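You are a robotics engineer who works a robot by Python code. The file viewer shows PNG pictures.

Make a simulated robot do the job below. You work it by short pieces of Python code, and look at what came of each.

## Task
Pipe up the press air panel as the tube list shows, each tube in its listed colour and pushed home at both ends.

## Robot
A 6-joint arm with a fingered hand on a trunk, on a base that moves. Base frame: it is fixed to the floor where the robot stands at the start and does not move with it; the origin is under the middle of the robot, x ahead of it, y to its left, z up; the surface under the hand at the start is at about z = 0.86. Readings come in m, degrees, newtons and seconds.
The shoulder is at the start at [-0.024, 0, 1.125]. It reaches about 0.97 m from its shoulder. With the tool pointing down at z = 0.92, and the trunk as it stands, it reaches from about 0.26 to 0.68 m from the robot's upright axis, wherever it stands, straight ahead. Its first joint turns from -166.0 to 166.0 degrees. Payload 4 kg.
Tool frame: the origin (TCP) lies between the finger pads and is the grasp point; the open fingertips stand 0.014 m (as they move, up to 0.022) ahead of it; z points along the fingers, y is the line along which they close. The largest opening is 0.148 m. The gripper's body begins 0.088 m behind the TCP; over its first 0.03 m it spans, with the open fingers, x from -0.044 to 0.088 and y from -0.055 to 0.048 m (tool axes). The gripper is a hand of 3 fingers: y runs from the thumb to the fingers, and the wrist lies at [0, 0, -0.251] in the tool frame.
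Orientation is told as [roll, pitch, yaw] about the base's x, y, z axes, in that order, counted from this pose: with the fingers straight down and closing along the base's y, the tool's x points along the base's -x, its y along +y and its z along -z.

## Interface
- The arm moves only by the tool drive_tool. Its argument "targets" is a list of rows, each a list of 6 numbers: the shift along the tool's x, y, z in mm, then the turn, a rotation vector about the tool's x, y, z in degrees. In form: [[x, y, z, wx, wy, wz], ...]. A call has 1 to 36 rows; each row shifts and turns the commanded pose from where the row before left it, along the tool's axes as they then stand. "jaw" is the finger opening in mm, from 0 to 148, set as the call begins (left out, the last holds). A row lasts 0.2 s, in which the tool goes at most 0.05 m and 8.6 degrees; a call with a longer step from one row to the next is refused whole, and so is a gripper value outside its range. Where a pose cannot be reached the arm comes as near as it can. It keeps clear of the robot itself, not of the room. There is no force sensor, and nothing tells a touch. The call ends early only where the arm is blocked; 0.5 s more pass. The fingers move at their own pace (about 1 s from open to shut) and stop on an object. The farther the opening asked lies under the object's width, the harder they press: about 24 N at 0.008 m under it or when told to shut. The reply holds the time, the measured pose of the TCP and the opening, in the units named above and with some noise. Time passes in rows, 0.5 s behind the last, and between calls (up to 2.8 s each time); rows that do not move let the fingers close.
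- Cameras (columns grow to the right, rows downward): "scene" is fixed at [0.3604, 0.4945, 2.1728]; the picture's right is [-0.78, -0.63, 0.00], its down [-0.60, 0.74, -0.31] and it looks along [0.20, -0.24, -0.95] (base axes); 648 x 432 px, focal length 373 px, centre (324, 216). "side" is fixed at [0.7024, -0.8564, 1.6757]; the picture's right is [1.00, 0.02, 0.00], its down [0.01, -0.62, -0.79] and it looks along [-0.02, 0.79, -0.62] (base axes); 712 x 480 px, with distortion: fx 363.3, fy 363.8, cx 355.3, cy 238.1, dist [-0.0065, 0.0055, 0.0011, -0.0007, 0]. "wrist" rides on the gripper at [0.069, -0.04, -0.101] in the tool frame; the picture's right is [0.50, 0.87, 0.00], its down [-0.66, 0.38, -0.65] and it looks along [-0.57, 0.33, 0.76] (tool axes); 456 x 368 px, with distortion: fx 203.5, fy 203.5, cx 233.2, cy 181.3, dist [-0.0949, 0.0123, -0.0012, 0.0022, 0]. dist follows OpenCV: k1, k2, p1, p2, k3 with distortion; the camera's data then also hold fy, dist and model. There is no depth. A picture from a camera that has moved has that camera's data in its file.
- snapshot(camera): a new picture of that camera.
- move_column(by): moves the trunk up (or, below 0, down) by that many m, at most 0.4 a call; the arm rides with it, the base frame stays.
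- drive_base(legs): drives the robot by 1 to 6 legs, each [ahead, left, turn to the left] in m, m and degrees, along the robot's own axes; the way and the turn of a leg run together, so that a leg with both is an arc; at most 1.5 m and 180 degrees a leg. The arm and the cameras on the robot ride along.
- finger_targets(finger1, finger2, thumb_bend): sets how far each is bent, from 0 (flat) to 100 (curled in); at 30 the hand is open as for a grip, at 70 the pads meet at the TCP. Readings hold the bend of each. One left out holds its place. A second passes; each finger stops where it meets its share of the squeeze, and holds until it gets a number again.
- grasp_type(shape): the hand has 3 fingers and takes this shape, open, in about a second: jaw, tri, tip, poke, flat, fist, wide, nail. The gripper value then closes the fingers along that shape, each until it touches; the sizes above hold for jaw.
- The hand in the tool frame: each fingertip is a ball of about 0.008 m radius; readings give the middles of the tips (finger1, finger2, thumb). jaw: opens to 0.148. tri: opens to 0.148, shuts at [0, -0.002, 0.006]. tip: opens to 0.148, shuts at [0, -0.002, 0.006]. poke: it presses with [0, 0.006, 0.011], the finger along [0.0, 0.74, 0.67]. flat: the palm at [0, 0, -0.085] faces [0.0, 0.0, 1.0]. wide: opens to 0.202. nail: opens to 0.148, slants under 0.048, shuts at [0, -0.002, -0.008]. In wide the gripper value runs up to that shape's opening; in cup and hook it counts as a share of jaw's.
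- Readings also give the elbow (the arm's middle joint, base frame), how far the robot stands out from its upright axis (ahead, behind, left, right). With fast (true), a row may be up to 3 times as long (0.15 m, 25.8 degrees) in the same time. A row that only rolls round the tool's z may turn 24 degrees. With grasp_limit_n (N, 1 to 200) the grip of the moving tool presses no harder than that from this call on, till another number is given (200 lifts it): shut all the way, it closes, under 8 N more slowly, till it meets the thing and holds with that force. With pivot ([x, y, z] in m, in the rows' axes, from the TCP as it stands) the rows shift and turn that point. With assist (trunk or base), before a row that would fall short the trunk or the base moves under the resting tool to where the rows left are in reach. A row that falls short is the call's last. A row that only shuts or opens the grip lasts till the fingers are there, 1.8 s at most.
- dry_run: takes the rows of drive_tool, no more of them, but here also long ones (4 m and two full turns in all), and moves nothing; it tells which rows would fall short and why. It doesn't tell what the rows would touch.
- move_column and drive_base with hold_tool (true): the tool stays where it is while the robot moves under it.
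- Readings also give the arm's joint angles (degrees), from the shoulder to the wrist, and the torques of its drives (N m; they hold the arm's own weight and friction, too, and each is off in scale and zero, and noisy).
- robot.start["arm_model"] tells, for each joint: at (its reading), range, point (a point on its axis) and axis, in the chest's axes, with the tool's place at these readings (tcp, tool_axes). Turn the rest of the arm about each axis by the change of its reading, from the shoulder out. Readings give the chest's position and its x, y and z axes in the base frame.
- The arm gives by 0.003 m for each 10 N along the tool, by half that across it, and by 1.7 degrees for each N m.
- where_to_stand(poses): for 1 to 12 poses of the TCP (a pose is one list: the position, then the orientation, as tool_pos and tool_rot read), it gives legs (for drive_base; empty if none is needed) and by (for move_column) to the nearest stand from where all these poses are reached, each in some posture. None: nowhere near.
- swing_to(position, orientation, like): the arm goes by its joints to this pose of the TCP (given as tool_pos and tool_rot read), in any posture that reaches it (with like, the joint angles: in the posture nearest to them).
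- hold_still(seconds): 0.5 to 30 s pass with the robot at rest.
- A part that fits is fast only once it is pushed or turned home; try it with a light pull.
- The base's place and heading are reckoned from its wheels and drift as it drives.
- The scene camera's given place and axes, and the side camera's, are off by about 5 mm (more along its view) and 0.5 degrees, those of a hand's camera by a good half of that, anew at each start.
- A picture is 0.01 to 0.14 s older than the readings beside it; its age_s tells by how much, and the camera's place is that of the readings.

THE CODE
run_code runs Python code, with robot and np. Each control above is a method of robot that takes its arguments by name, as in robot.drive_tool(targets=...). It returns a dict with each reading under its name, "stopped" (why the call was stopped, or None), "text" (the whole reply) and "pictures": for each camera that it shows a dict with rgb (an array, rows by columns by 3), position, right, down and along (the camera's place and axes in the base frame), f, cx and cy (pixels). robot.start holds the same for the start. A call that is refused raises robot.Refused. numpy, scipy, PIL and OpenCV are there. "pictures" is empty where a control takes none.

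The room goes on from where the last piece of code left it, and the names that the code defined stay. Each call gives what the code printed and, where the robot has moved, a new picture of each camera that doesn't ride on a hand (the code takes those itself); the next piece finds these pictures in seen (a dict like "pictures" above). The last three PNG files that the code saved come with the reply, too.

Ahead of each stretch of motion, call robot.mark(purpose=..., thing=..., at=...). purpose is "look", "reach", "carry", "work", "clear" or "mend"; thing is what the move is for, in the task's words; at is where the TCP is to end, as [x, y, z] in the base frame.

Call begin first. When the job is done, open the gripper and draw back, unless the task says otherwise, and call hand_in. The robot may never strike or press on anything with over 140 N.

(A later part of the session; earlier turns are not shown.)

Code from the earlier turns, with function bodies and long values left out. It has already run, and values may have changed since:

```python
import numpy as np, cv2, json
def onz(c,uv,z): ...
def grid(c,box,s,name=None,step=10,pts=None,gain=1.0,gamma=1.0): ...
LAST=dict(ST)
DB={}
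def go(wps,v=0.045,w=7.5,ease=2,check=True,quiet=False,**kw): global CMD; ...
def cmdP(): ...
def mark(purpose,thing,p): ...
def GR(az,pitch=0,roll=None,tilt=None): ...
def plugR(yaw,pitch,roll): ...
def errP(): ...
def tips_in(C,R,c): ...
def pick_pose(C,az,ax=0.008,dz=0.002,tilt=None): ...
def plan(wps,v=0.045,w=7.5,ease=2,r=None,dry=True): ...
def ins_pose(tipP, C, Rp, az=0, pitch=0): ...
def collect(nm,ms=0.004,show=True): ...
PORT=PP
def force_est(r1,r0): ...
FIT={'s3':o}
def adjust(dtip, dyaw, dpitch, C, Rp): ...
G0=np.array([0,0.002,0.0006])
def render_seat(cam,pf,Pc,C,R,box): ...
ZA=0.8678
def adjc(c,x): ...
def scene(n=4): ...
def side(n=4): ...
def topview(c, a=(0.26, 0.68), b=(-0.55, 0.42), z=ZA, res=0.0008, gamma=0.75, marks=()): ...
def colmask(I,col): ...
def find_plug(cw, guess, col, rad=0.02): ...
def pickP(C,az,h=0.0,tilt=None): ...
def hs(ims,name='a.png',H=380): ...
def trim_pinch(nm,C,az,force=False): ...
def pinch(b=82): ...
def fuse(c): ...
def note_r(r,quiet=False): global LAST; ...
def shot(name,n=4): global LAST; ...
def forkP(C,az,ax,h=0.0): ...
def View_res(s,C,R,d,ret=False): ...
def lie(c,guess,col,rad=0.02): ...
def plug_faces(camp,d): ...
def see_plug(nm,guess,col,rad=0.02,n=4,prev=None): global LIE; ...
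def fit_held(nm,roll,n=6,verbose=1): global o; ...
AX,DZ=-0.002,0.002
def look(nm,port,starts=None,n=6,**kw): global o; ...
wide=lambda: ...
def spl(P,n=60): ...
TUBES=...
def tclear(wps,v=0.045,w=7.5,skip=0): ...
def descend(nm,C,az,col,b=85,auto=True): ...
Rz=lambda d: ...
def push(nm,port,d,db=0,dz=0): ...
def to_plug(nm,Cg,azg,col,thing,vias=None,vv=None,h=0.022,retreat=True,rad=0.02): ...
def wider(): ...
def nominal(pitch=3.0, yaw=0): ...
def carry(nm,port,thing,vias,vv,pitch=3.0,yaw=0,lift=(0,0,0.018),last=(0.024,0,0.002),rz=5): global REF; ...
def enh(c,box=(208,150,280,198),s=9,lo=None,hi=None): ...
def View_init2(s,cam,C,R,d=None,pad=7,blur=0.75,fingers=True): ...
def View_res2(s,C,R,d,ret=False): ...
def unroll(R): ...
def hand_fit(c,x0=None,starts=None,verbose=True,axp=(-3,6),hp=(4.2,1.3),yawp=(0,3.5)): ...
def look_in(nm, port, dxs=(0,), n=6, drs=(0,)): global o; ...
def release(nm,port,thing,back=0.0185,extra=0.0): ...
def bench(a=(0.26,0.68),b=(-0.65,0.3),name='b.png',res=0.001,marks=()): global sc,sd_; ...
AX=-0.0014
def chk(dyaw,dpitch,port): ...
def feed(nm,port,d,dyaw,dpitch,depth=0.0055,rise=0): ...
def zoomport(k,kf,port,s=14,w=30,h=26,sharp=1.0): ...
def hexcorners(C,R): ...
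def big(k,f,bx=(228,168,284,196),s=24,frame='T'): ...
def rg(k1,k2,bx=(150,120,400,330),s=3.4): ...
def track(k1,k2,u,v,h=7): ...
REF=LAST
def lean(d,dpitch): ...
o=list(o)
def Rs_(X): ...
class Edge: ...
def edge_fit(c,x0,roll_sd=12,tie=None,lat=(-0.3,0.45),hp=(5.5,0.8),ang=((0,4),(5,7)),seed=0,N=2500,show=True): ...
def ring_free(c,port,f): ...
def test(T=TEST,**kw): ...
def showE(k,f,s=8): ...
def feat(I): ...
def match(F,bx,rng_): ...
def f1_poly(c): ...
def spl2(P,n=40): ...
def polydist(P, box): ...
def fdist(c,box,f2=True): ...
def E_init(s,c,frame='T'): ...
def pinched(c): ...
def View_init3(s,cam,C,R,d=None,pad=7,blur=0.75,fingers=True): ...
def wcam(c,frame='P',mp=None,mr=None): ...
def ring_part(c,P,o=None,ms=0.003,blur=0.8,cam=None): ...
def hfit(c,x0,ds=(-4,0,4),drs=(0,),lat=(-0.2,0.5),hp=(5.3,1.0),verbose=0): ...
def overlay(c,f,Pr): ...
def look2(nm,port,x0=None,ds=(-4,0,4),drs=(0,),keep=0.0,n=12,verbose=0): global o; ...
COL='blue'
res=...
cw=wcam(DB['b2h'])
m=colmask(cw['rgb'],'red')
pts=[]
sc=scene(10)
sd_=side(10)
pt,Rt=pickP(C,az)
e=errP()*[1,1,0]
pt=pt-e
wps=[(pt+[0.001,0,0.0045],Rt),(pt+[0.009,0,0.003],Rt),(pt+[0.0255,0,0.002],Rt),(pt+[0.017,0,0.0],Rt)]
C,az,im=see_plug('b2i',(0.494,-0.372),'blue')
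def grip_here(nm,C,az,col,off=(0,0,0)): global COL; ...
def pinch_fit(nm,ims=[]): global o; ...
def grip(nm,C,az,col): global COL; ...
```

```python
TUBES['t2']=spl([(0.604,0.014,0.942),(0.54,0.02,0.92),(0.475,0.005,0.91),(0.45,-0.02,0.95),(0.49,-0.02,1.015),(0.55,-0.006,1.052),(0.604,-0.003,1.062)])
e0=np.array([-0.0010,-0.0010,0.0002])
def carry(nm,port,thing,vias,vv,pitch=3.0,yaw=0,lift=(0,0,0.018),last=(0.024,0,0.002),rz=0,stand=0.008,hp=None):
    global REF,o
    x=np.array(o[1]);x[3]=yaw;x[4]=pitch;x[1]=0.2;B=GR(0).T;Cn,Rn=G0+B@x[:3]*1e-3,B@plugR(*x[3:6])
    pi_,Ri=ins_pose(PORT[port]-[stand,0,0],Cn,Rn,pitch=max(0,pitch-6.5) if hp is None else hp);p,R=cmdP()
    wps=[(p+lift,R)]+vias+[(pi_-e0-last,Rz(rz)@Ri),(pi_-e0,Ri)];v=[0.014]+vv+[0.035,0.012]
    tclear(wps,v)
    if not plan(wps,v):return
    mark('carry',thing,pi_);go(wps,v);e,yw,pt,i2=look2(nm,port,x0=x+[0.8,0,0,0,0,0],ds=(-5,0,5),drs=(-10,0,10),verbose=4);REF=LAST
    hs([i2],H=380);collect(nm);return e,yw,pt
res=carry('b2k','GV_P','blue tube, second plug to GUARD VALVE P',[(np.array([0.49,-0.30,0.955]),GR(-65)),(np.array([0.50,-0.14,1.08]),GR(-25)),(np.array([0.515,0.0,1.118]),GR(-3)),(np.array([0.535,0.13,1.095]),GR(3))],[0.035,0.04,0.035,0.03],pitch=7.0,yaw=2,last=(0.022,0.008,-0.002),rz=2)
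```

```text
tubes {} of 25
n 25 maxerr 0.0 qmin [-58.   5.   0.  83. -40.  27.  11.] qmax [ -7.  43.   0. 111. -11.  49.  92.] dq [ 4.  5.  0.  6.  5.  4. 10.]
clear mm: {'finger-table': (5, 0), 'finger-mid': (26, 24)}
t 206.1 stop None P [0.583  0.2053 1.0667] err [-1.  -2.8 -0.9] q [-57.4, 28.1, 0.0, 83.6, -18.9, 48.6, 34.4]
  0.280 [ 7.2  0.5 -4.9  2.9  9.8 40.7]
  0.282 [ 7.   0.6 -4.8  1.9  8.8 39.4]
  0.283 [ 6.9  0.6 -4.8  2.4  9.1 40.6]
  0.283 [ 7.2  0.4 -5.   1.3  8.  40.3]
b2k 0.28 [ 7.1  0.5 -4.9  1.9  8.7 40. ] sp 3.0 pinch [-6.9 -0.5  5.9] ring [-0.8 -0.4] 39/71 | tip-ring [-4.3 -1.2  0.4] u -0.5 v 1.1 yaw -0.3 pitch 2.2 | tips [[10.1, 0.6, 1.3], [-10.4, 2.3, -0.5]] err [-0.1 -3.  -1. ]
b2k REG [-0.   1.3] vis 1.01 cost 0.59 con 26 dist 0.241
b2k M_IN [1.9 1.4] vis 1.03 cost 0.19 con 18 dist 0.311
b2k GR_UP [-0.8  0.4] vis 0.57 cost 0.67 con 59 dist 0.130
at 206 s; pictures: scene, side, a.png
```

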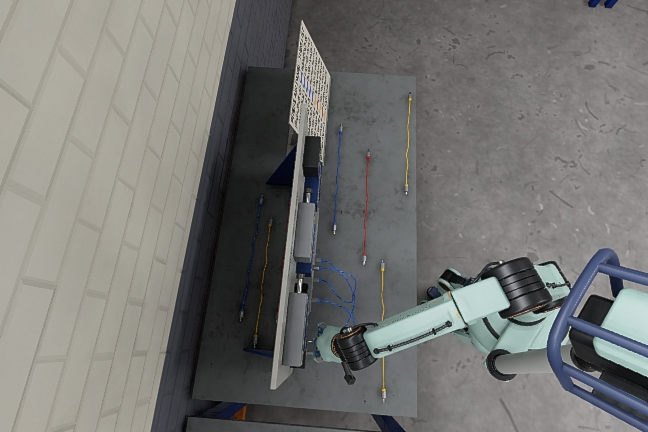

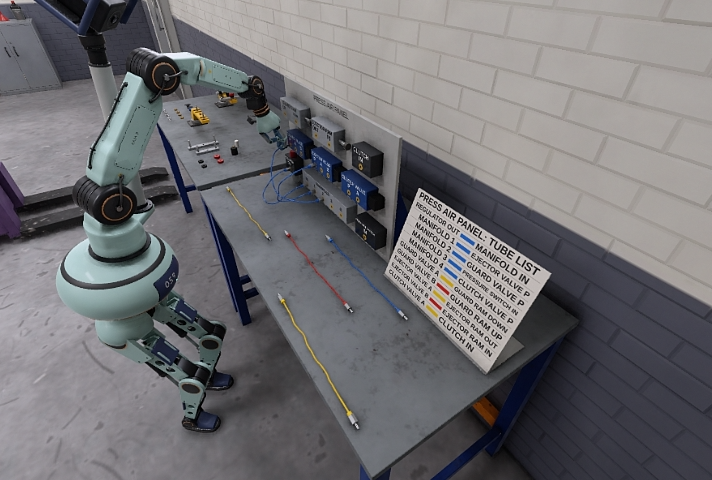

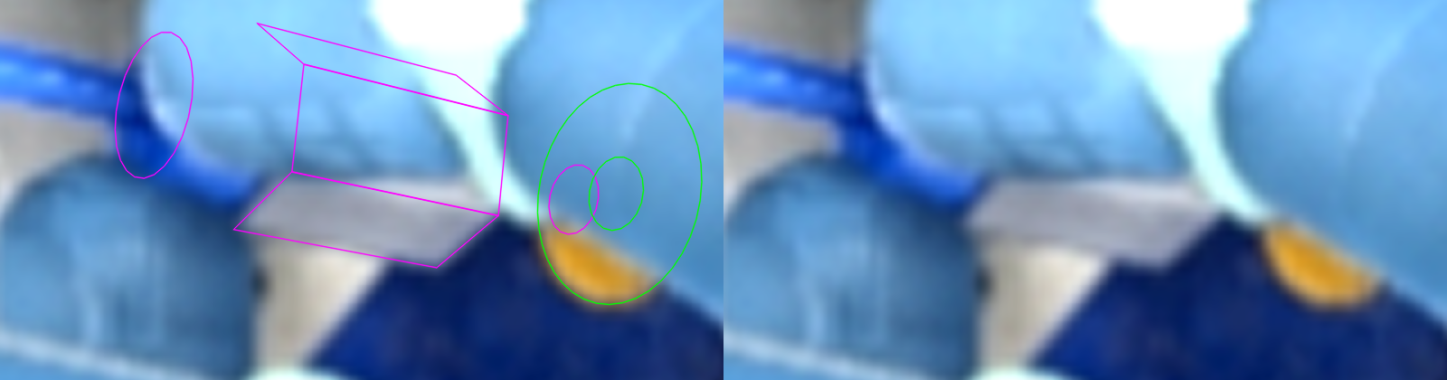

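```python
AIM=np.array([-0.3,-0.6])
def trim(nm,port,e,dyaw=0,dpitch=0,pred=(0,0),stand=1.8):
    global REF
    d=AIM-e[1:]-np.array(pred);fw=-e[0]-stand;er=errP()[0]*1e3;fwc=fw+max(0,er+1.2)
    p1,R1=adjust([0,d[0]*1e-3,d[1]*1e-3],dyaw,dpitch,o[3],o[4])
    wps=[(p1+[(fwc-2.2)*1e-3,0,0],R1),(p1+[fwc*1e-3,0,0],R1)]
    go(wps,v=0.003,w=2,ease=1,quiet=True);r=look2(nm,port,keep=0.4,ds=(-3,0,3));REF=LAST;return r
def enter(nm,port,e,depth=5.0,d=(0,0)):
    p,R=cmdP();go([(p+np.array([-e[0]+depth+1,d[0],d[1]])*1e-3,R)],v=0.004,ease=1,quiet=True);F=force_est(LAST,REF);print('F',np.round(F,1))
    return look2(nm,port,ds=(-3,0,3))
mark('work','blue tube: push plug into GUARD VALVE P',cmdP()[0]+[0.02,0,0])
e,yw,pt=res;e,yw,pt,i1=trim('b2l','GV_P',e,0,-1.0,pred=(0.3,1.0));hs([i1],H=380)
```

```text
b2l 0.29 [ 7.1  0.6 -5.   2.3  9.6 39.7] sp 0.5 pinch [-6.8 -0.5  6.1] ring [-0.1  0.1] 74/56 | tip-ring [-0.8  0.1 -1.1] u -0.8 v -0.9 yaw -0.1 pitch 2.0 | tips [[10.1, 0.6, 1.3], [-10.4, 2.3, -0.5]] err [-0.2 -1.9 -0.4]
at 207 s; pictures: scene, side, a.png
```

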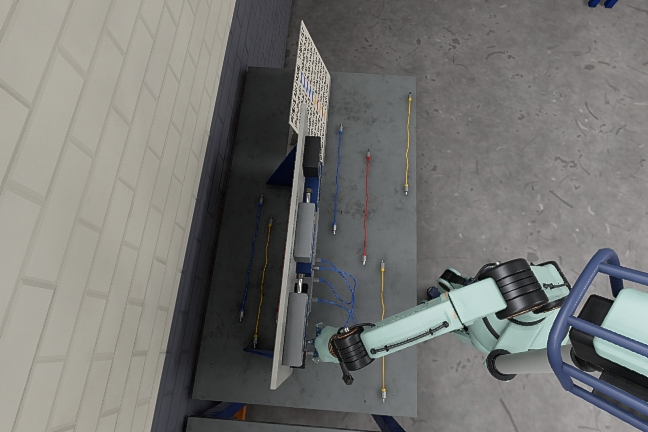

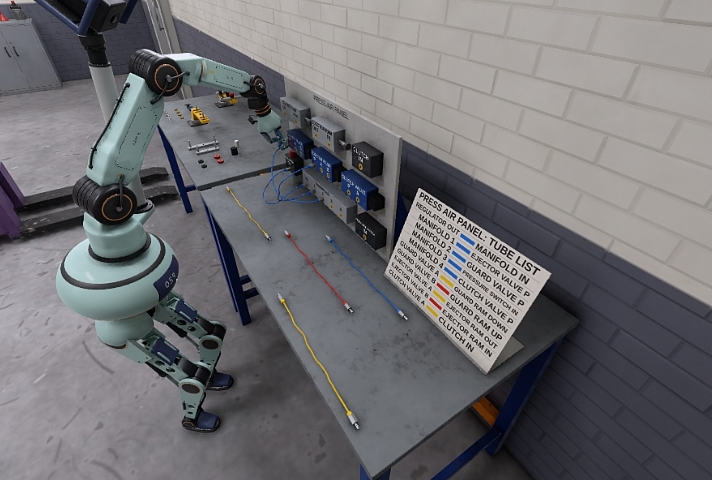

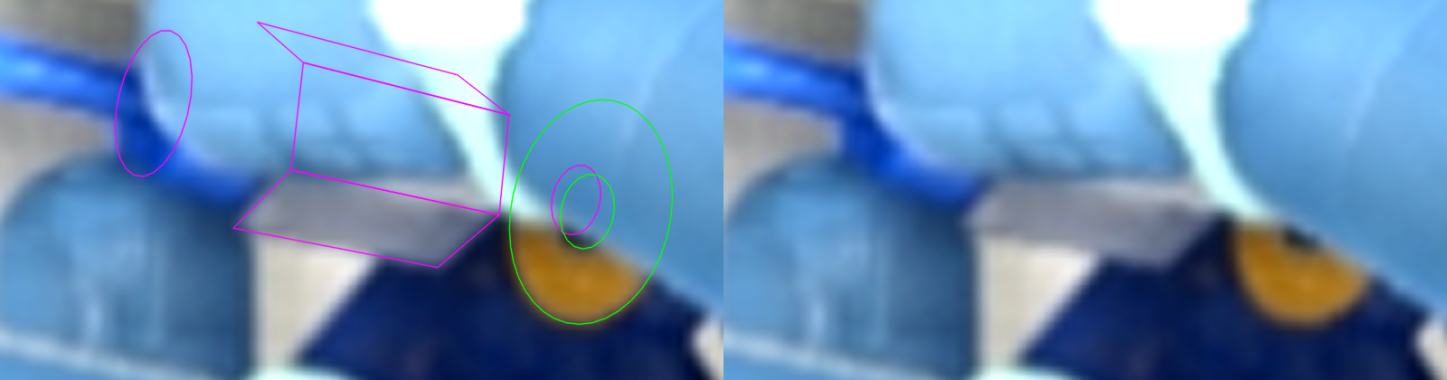

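```python
def enter(nm,port,e,depth=5.0,d=(0,0)):
    p,R=cmdP();dd=np.array([0,d[0],d[1]])*1e-3
    wps=([(p+dd,R)] if np.abs(d).max()>0.25 else [])+[(p+dd+[(-e[0]+depth+1)*1e-3,0,0],R)]
    go(wps,v=[0.0008]*(len(wps)-1)+[0.004],ease=1,quiet=True);F=force_est(LAST,REF);print('F',np.round(F,1))
    return look2(nm,port,ds=(-3,0,3))
e,yw,pt,i1=enter('b2m','GV_P',e,d=(-0.4,0.45));hs([i1],H=380)
```

```text
F [ 3.7 -0.3  0.2]
b2m 0.37 [ 6.6  0.3 -5.1  0.8  9.  38. ] sp 0.5 pinch [-6.3 -0.6  6.8] ring [ 1.2 -0.2] 58/46 | tip-ring [ 4.6 -1.8 -1.5] u -2.3 v 0.3 yaw -1.3 pitch 1.7 | tips [[9.8, 0.9, 0.0], [-10.4, 2.3, -0.5]] err [-1.  -1.1 -1.1]
at 208 s; pictures: scene, side, a.png
```

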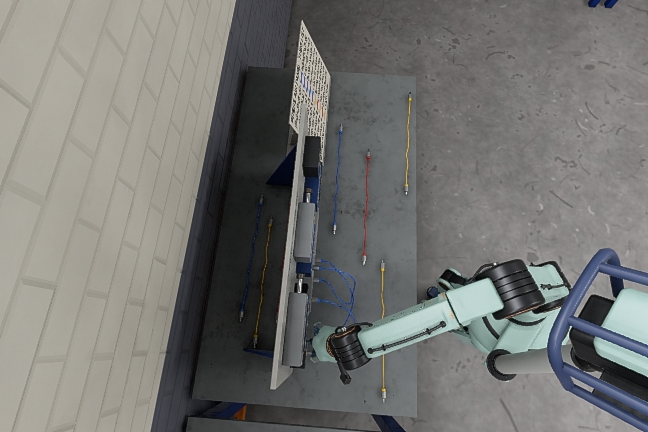

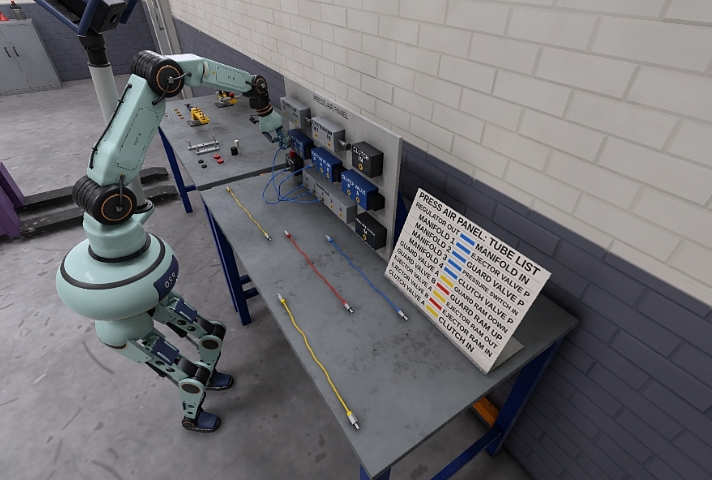

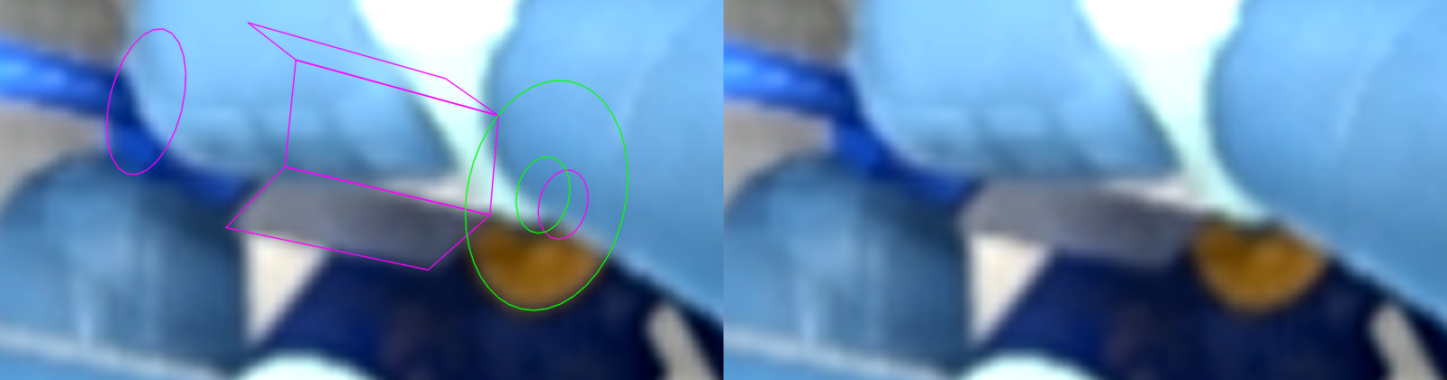

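```python
def home(nm,port,depth,pt=0,yw=0,total=None):
    global o
    hp_=np.degrees(np.arcsin((cmdP()[1]@GR(0).T)[2,0]));ln=float(np.clip(-5.0-hp_,0,3))
    d=(25.5-depth)*1e-3 if total is None else total;up=np.clip(pt,-4,4)*0.5e-3;lf=np.clip(yw,-4,4)*0.4e-3
    go([lean([0.005,lf*.8,up*.8],0),lean([d,lf,up],ln)],v=0.005,ease=1,quiet=True);print('F',np.round(force_est(LAST,REF),1),'lean',round(ln,1))
    o=list(o);o[1]=o[1]+[0,0,0,0,-ln-pt*0.7,0]
    e,yw,pt,i1=look_in(nm,port,(-4,-6,-8),n=8);hs([i1],H=330);return e[0]*1e3
print(home('b2n','GV_P',e[0],pt=2.0))
```

```text
F [13.2 -0.1 -0.3] lean 2.5
b2n fit 0.35 [-0.6  0.2 -5.7  1.1  6.7 32.6] pinch [-5.6 -1.2  5.2] ring [0.1 0.2] | tip-port [14.6 -0.3  0.3] yaw -1.0 pitch 1.4 tips [[9.3, -5.2, -1.0], [-11.6, -4.0, -1.3]] err [-4.7 -1.  -0.3]
14.620696605302076
at 210 s; pictures: scene, side, a.png
```

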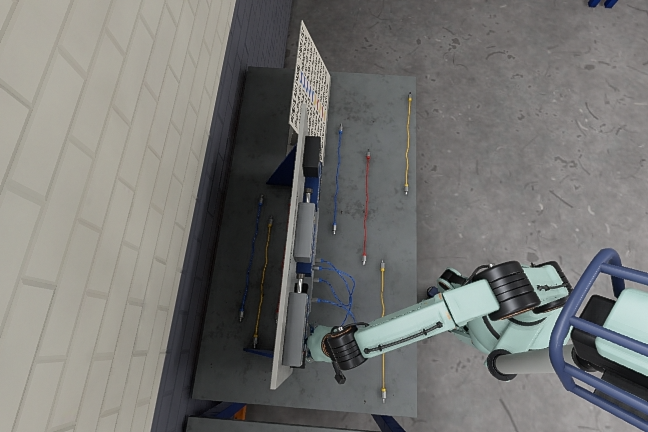

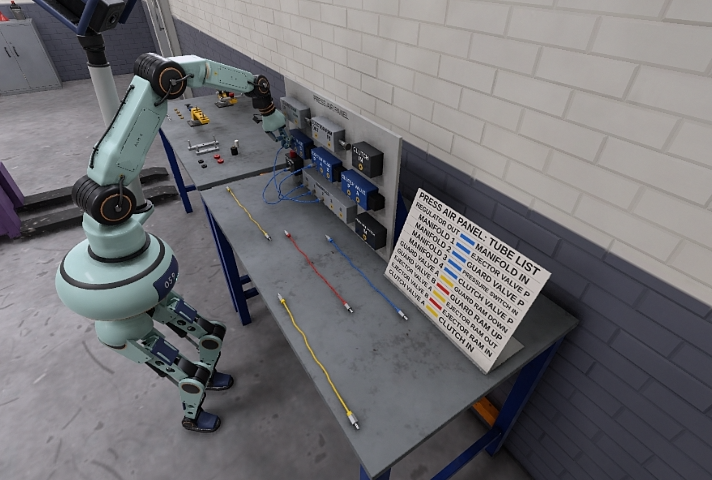

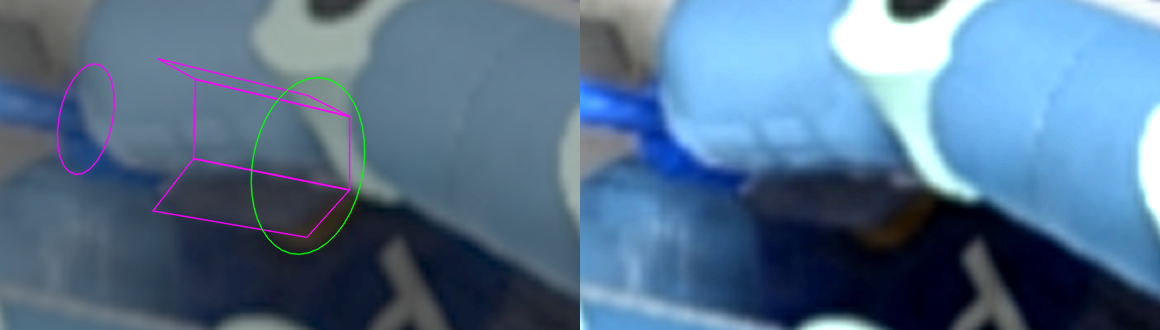

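```python
release('b2o','GV_P','blue tube at GUARD VALVE P',back=0.0175)
sc=scene(8);sd_=side(8);hs([grid(sc,(290,225,400,385),5,None,0,gamma=0.8),grid(sd_,(250,120,350,230),7,None,0,gamma=0.8),DB['b2os']['rgb']],'b.png',600)
```

```text
F [-4.7 -1.   0.5]
b2o fit 0.30 [ 8.7  0.9 -4.9  1.   6.3 30. ] pinch [-7.2 -0.3  6. ] ring [ 0.6 -0.3] | tip-port [13.4  0.   0.1] yaw -1.2 pitch 1.2 tips [[11.2, 2.8, 0.6], [-10.2, 3.0, 0.9]] err [ 2.3 -1.  -0.7]
GV_P seat: cost 0.31 gap 0.2 mm ring [ 0.  -0.4] roll,yaw,pitch [35.8 -0.4  1. ]
at 212 s; pictures: scene, side, a.png, b.png
```

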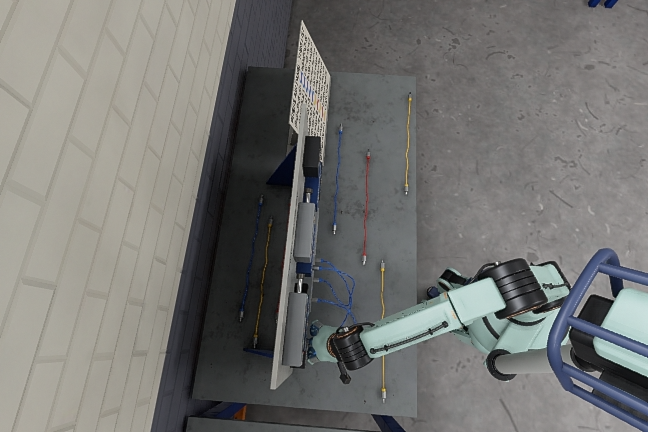

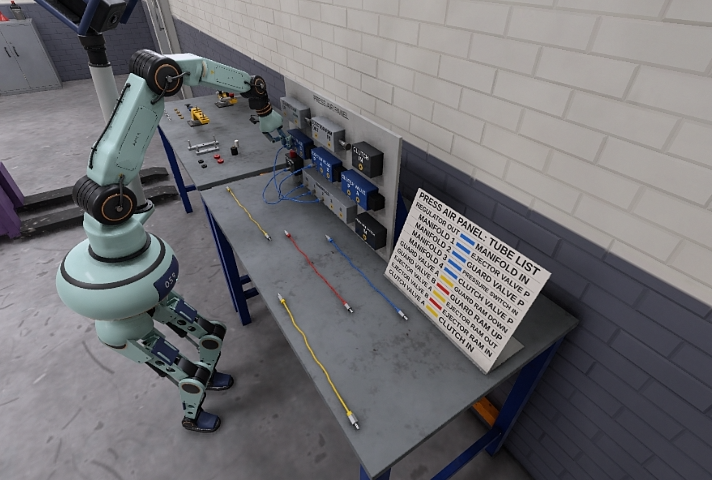

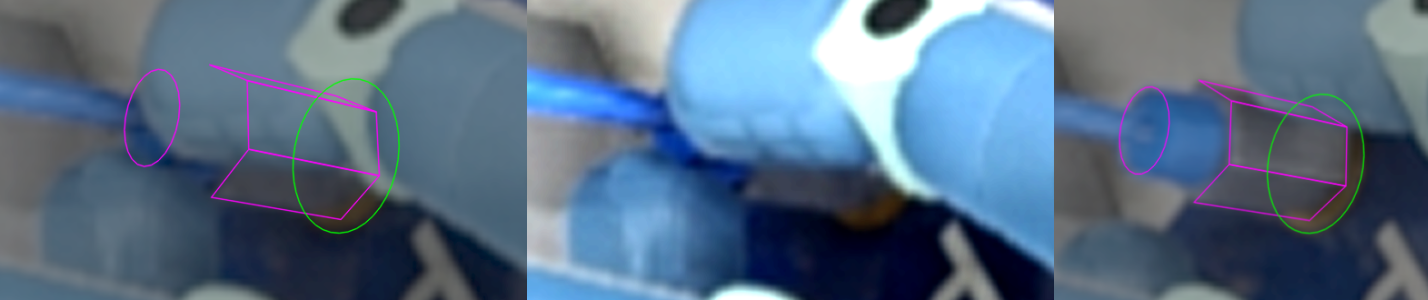

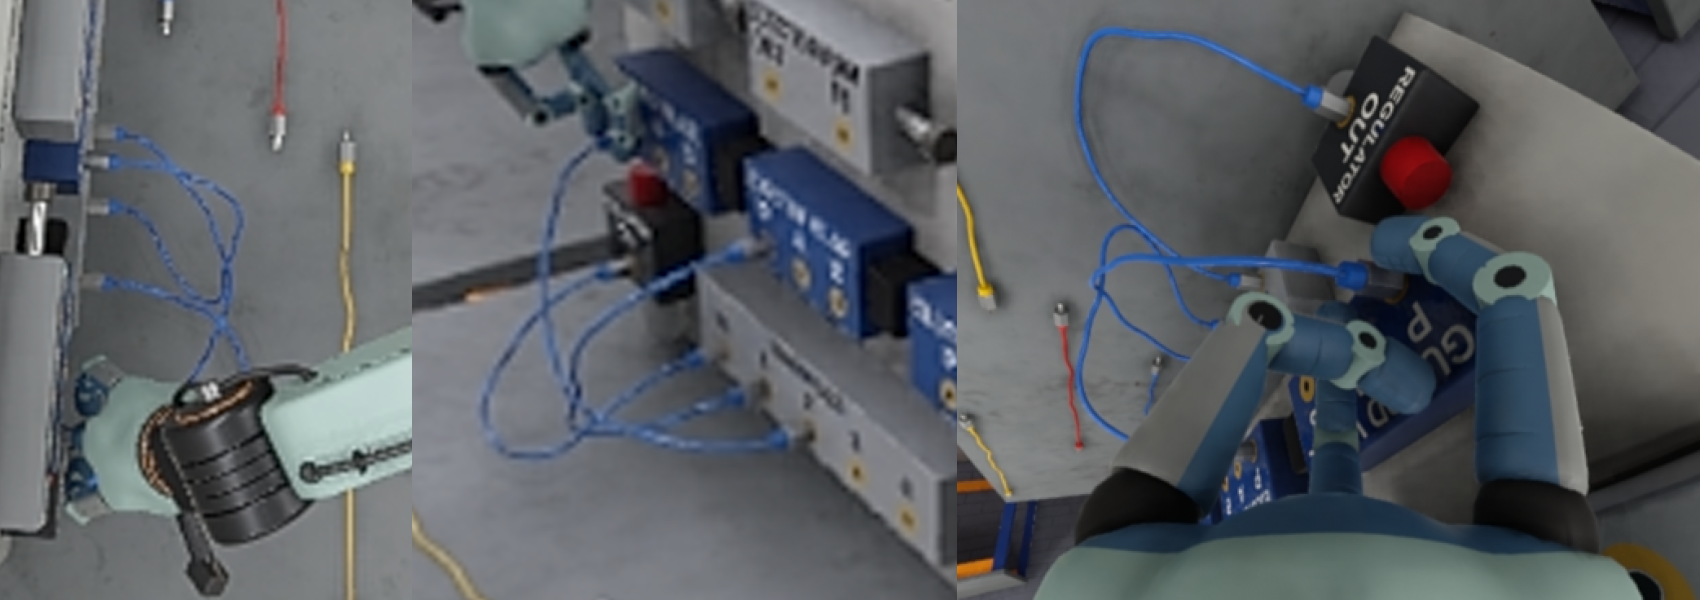

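```python
TUBES['t2']=spl([(0.604,0.014,0.942),(0.54,0.04,0.925),(0.49,0.08,0.93),(0.475,0.04,0.98),(0.51,0.005,1.03),(0.56,-0.003,1.055),(0.604,-0.003,1.062)])
TUBES['t3']=spl([(0.604,-0.051,0.942),(0.54,-0.03,0.94),(0.49,0.05,0.96),(0.49,0.15,1.0),(0.545,0.20,1.048),(0.604,0.207,1.062)])
res=to_plug('b3a',(0.574,-0.202),90,'blue','blue tube for MANIFOLD 3',vias=[(np.array([0.53,0.10,1.11]),GR(15)),(np.array([0.52,-0.10,1.08]),GR(55)),(np.array([0.555,-0.195,0.97]),GR(86))])
```

```text
tubes {'t3': (21, 2, 'finger')} of 19
n 19 maxerr 0.0 qmin [ -58.    9.    0.   51.  -19.   35. -127.] qmax [ -5.  58.   0. 105.  27.  78.  34.] dq [ 6.  7.  0.  8. 10.  6. 20.]
clear mm: {'finger-mid': (14, 0), 'hand-top': (10, 16), 'finger-man': (2, 17), 'hand-mid': (3, 18), 'arm-top': (15, 16), 'hand-man': (19, 18), 'hand-ps': (12, 18), 'arm-mid': (8, 18), 'finger-table': (25, 18)}
t 216.5 stop None P [ 0.5722 -0.215   0.8935] err [-1.8 -1.  -0.1] q [-5.1, 58.0, 0.0, 51.8, 21.6, 76.4, -126.9]
b3a lie [ 573.6 -200.4  867.8   91.5    1.     2.7] cost 0.32 tips [[-1.1, 22.4, 25.7], [-1.4, -20.2, 25.4]] err [-2.  -1.4 -0.4]
at 217 s; pictures: scene, side, a.png
```

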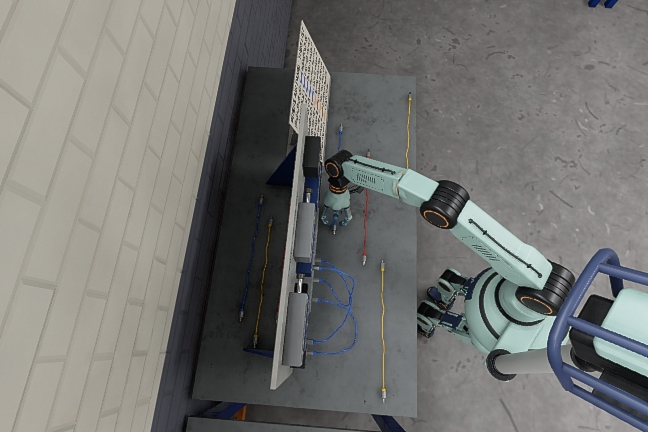

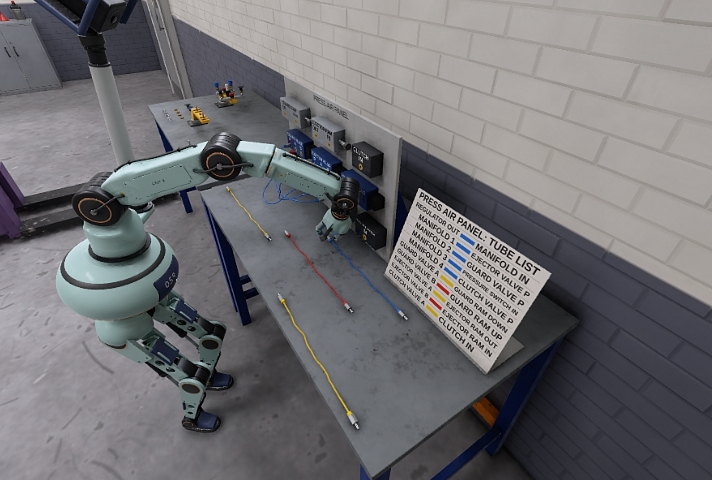

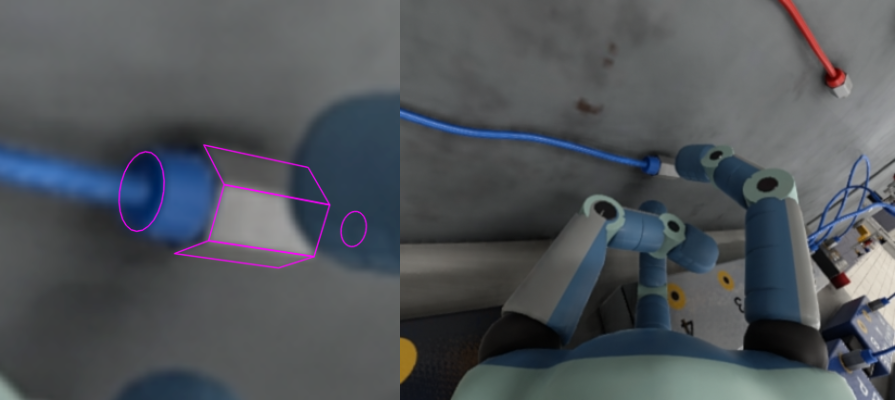

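```python
DAZ=0
def pickP(C,az,h=0.0,tilt=None):
    p,R=pick_pose([C[0],C[1],ZA+0.0002],az+DAZ,ax=AX,dz=DZ,tilt=tilt);return p+[0,0,h],R
DAZ=-3;pt,Rt=pickP(*res)
if plan([(pt,Rt)],0.01):print(grip('b3b',*res,'blue'))
DAZ=0
```

```text
n 5 maxerr 0.0 qmin [  -5.   58.    0.   51.   22.   74. -127.] qmax [  -5.   59.    0.   53.   22.   77. -127.] dq [0. 0. 0. 1. 0. 1. 0.]
clear mm: {'finger-table': (3, 4), 'finger-man': (3, 0), 'hand-man': (19, 0), 'hand-ps': (12, 0), 'hand-mid': (3, 0), 'arm-mid': (9, 0), 'hand-top': (19, 0), 'arm-top': (24, 0)}
b3b lie [ 573.  -201.3  867.8   90.7    0.2    1.8] cost 0.40 tips [[3.6, 20.7, 3.5], [2.9, -21.9, 3.2]] err [-2.6 -0.6 -0.6]
trim mm [-0.2 -1.6  0. ] deg 0.7
b3b2 lie [ 574.5 -199.8  867.7   90.6    0.3    1.3] cost 0.45 tips [[0.5, 21.5, 4.2], [-0.9, -21.1, 3.9]] err [-2.  -0.9  0.1]
pinch [[10.5, 1.5, 0.0], [-10.7, 1.1, 0.3]] [71.0, 71.0, 100.0] dz 0.6
  0.483 [ 5.9  0.1 -4.   1.2  3.2 -1. ]
  0.485 [ 6.1 -0.2 -4.4 -0.7  1.6 -1. ]
  0.486 [ 5.7 -0.3 -4.4 -0.8  1.6 -2.8]
pinch at [-6.5  0.   4.6] [ 5.9 -0.1 -4.2 -0.1  2.1 -1.6]
True
at 219 s; pictures: scene, side, a.png
```

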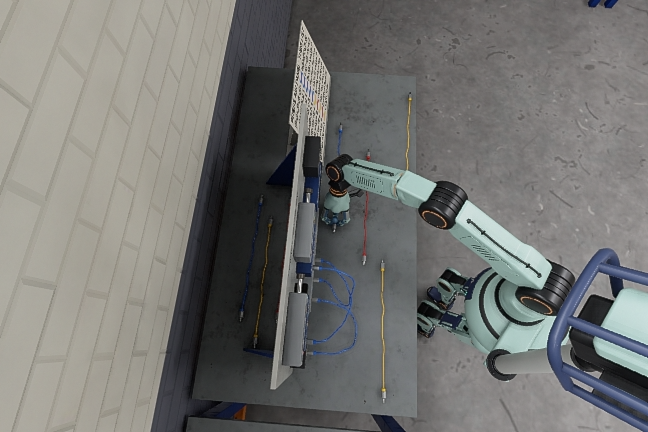

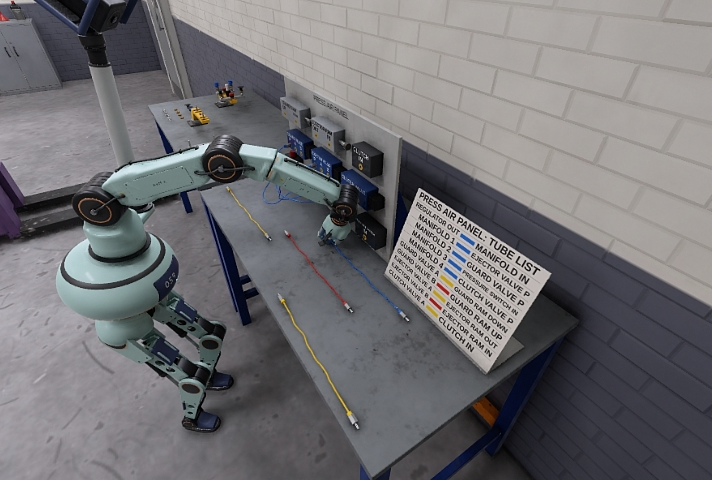

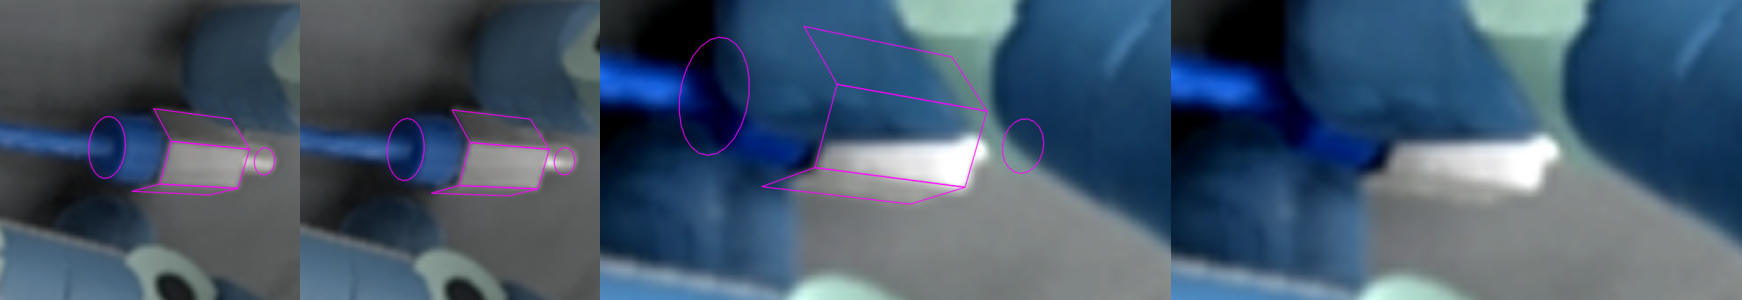

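```python
res=carry('b3c','M3','blue tube, first plug to MANIFOLD 3',[(np.array([0.515,-0.175,0.905]),GR(75)),(np.array([0.495,-0.135,0.935]),GR(40))],[0.03,0.03],pitch=4.5,yaw=0.5,lift=(-0.008,0.002,0.014),last=(0.024,0.002,0.002),rz=5)
bench(b=(-0.7,0.1))
```

```text
tubes {'t2': (21, 16, 'cam')} of 17
n 17 maxerr 0.0 qmin [ -21.   27.    0.   53.    5.   24. -126.] qmax [ -5.  59.   0. 107.  40.  74. -17.] dq [ 2.  6.  0. 12.  9.  7. 17.]
clear mm: {'finger-table': (6, 0), 'finger-man': (9, 0), 'hand-man': (20, 0), 'hand-ps': (15, 0), 'hand-mid': (8, 0), 'arm-mid': (13, 0)}
t 223.0 stop None P [ 0.5834 -0.1176  0.9466] err [-1.  -2.6 -0. ] q [-21.1, 30.7, 0.0, 97.1, 3.9, 25.1, -17.0]
  0.344 [ 7.2  0.4 -4.2  1.4  7.9 -0. ]
  0.346 [ 7.3  0.3 -4.4  1.   7.4  0.1]
  0.352 [ 7.2  0.4 -4.2  1.5  7.9  0.2]
  0.353 [ 7.2  0.5 -4.2  2.   8.4  0.3]
b3c 0.34 [ 7.1  0.4 -4.2  1.6  8.   0.2] sp 3.6 pinch [-6.6  0.   5.1] ring [0.2 0.6] 36/44 | tip-ring [-6.  -0.7  0.9] u 0.2 v 1.2 yaw 1.2 pitch 3.5 | tips [[10.5, 1.5, 0.0], [-9.9, 2.2, 1.2]] err [-1.4 -2.4 -0.2]
b3c M1 [-0.5  1.2] vis 0.45 cost 0.97 con 24 dist 0.160
b3c M2 [0.5 1.9] vis 1.00 cost 1.10 con 25 dist 0.149
b3c PS [1.3 0.9] vis 0.69 cost 0.36 con 80 dist 0.323
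b3c EV_B [0.1 0.9] vis 0.74 cost 0.94 con 56 dist 0.138
at 223 s; pictures: scene, side, a.png, b.png
```

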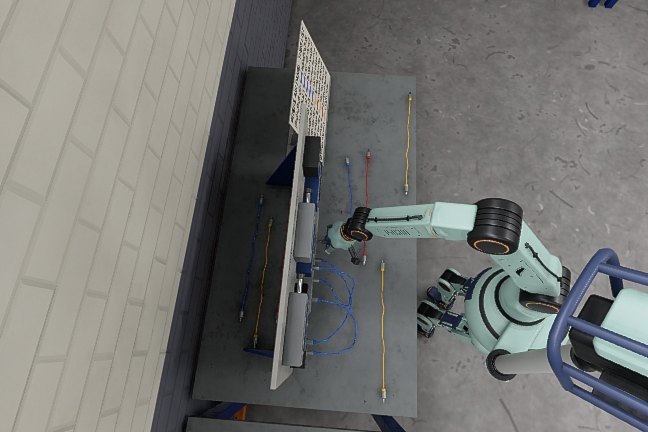

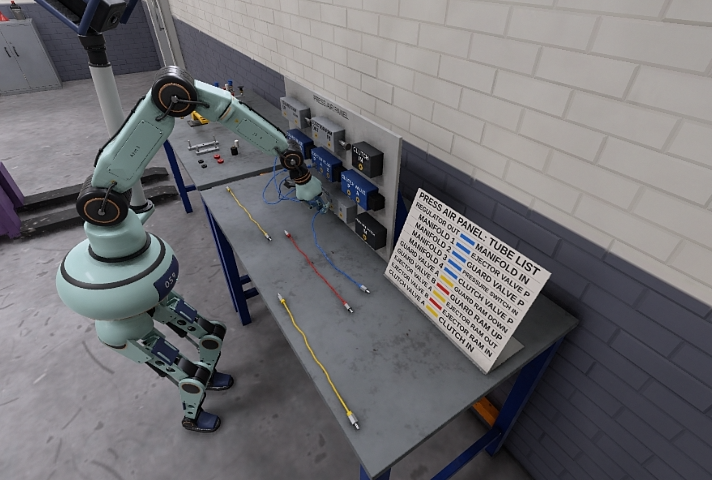

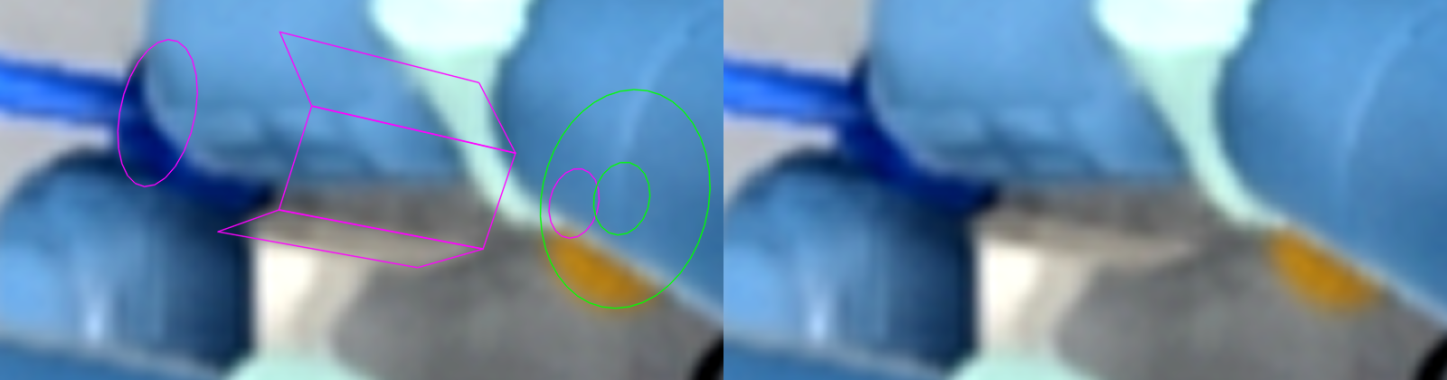

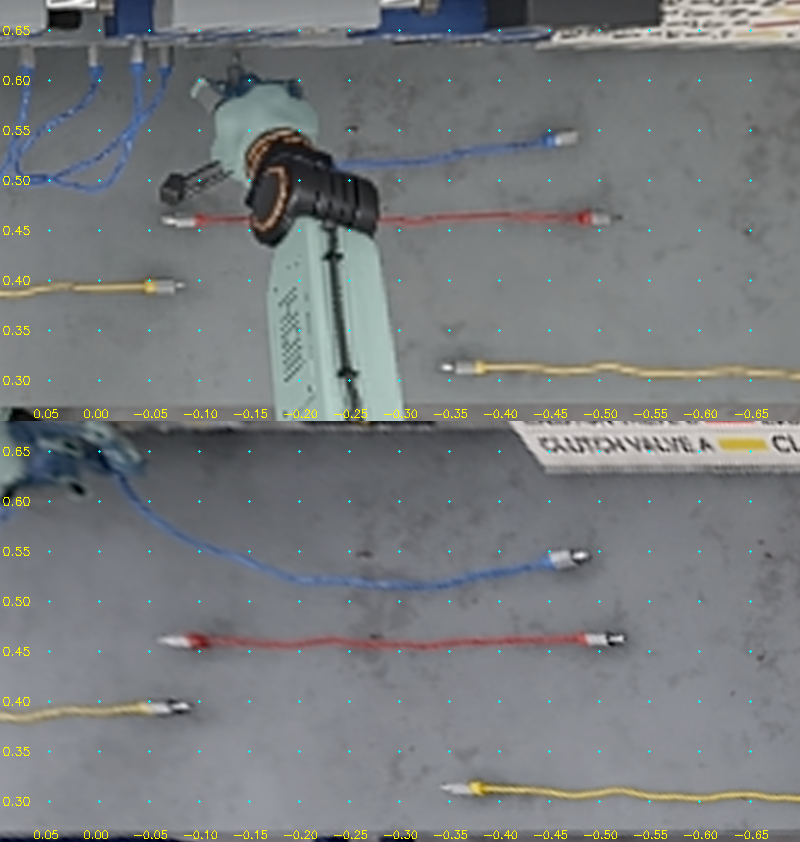

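```python
mark('work','blue tube: push plug into MANIFOLD 3',cmdP()[0]+[0.022,0,0])
e,yw,pt=res;e,yw,pt,i1=trim('b3d','M3',e,-0.8,-2.0,pred=(0.5,0.7));hs([i1],H=380)
```

```text
b3d 0.37 [ 7.   0.5 -4.1  2.   8.2 -0.3] sp 1.9 pinch [-6.5  0.   5.1] ring [ 0.4 -0.9] 60/36 | tip-ring [-1.8  0.3 -0.3] u 0.0 v -0.4 yaw 0.3 pitch 1.7 | tips [[10.5, 1.5, 0.0], [-9.9, 2.2, 1.2]] err [-1.3 -1.2 -0.9]
at 224 s; pictures: scene, side, a.png
```

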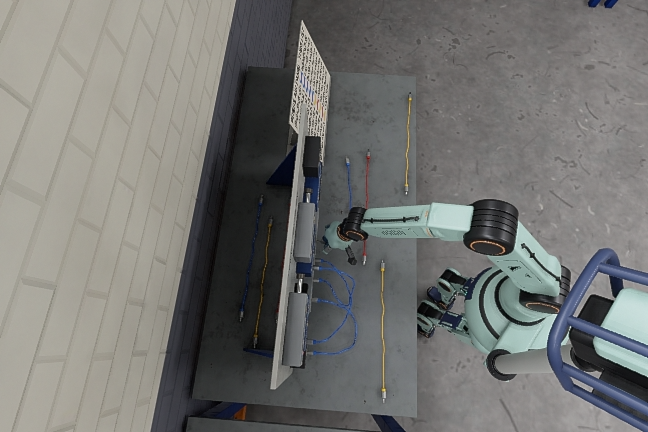

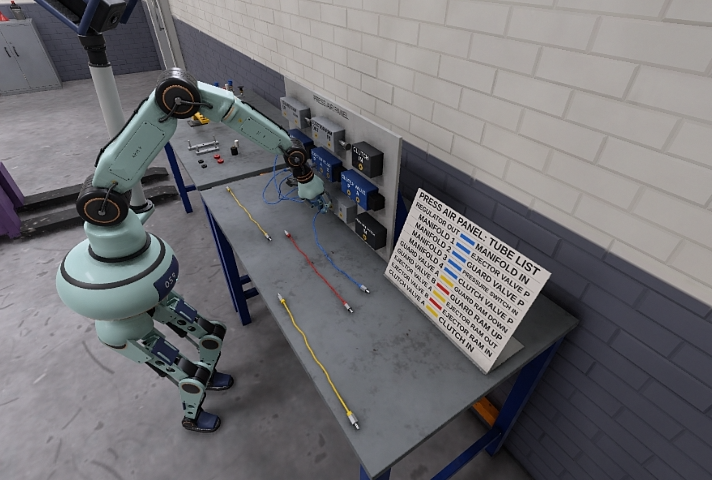

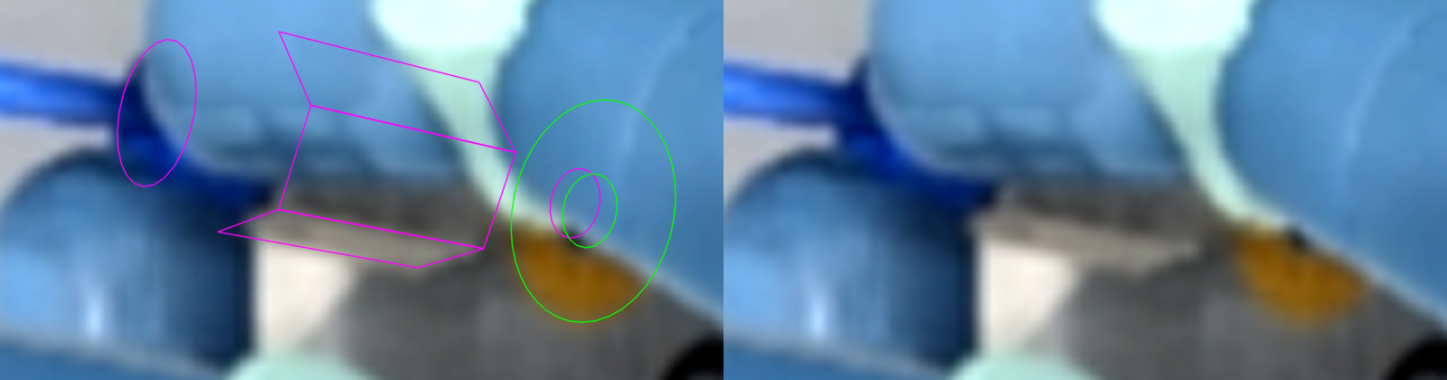

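```python
e,yw,pt,i1=enter('b3e','M3',e,d=(-0.5,-0.4));hs([i1],'b.png',H=380)
if e[0]>2.8:print(home('b3f','M3',e[0],pt=1.5))
```

```text
F [3.3 0.1 0.4]
b3e 0.36 [ 6.   0.6 -4.6  3.6  9.4 -4. ] sp 0.9 pinch [-6.7  0.1  5.5] ring [ 0.6 -0.5] 59/29 | tip-ring [3.8 0.4 0.2] u 0.5 v -0.1 yaw 2.1 pitch 2.9 | tips [[10.6, -0.2, 0.3], [-9.9, 1.2, 0.0]] err [-2.3 -1.5  0. ]
F [14.6 -0.7 -1.9] lean 1.5
b3f fit 0.40 [-1.   0.6 -5.1  1.5  5.7 -6.3] pinch [-5.7  0.1  4.3] ring [-0.6  0.3] | tip-port [13.4 -0.3 -0.1] yaw 0.1 pitch 0.1 tips [[10.3, -6.0, -1.9], [-9.3, -4.0, -0.5]] err [-7.5 -1.8  0.9]
13.36728383220509
at 227 s; pictures: scene, side, b.png, a.png
```

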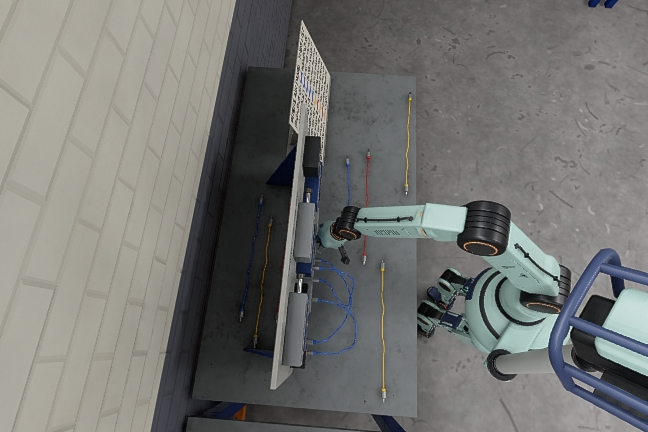

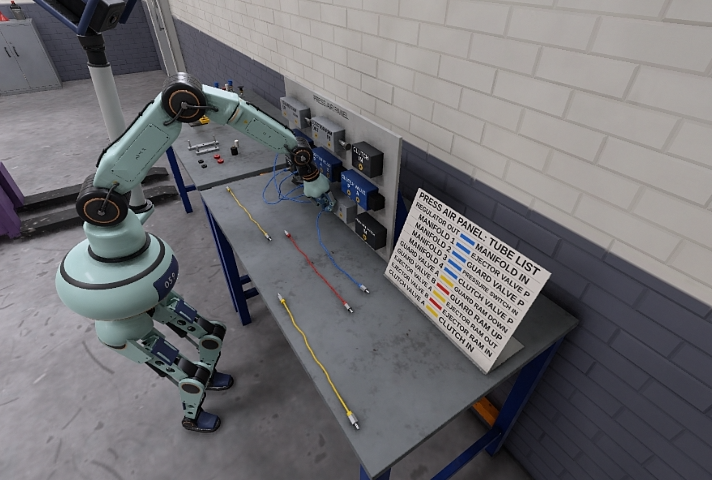

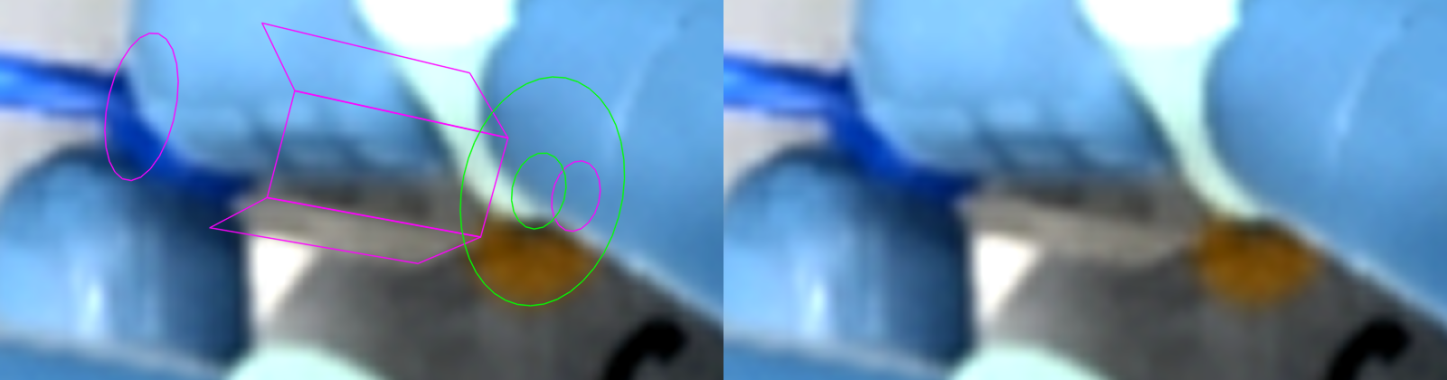

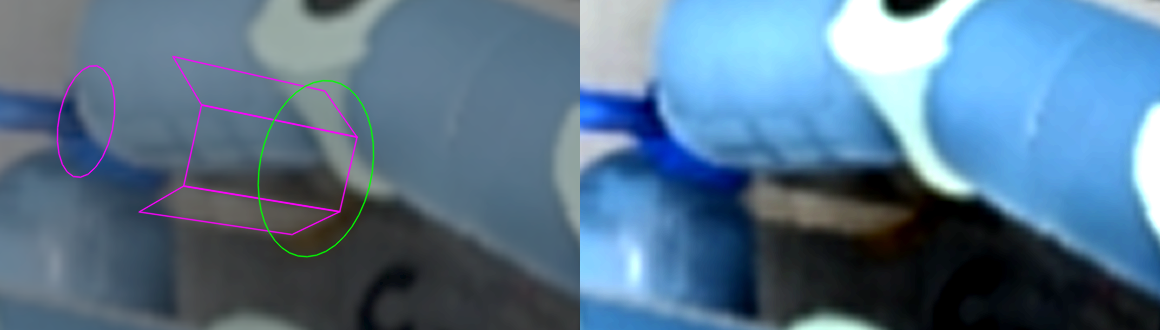

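```python
release('b3g','M3','blue tube at MANIFOLD 3',back=0.021,extra=0.002);bench(b=(-0.7,0.1))
```

```text
F [15.7 -0.7 -1.1]
F [-4.9 -0.2  0. ]
b3g fit 0.37 [ 9.5  0.6 -3.7  1.8  5.1 -4.9] pinch [-6.9 -0.4  4.3] ring [-0.   0.2] | tip-port [13.5  0.1  0. ] yaw 0.3 pitch 0.1 tips [[10.1, 3.2, 1.3], [-10.2, 4.8, 1.8]] err [ 1.  -1.3  0.2]
M3 seat: cost 0.28 gap 0.5 mm ring [-0.3 -0.1] roll,yaw,pitch [55.3 -0.2  0.2]
at 230 s; pictures: scene, side, a.png, b.png
```

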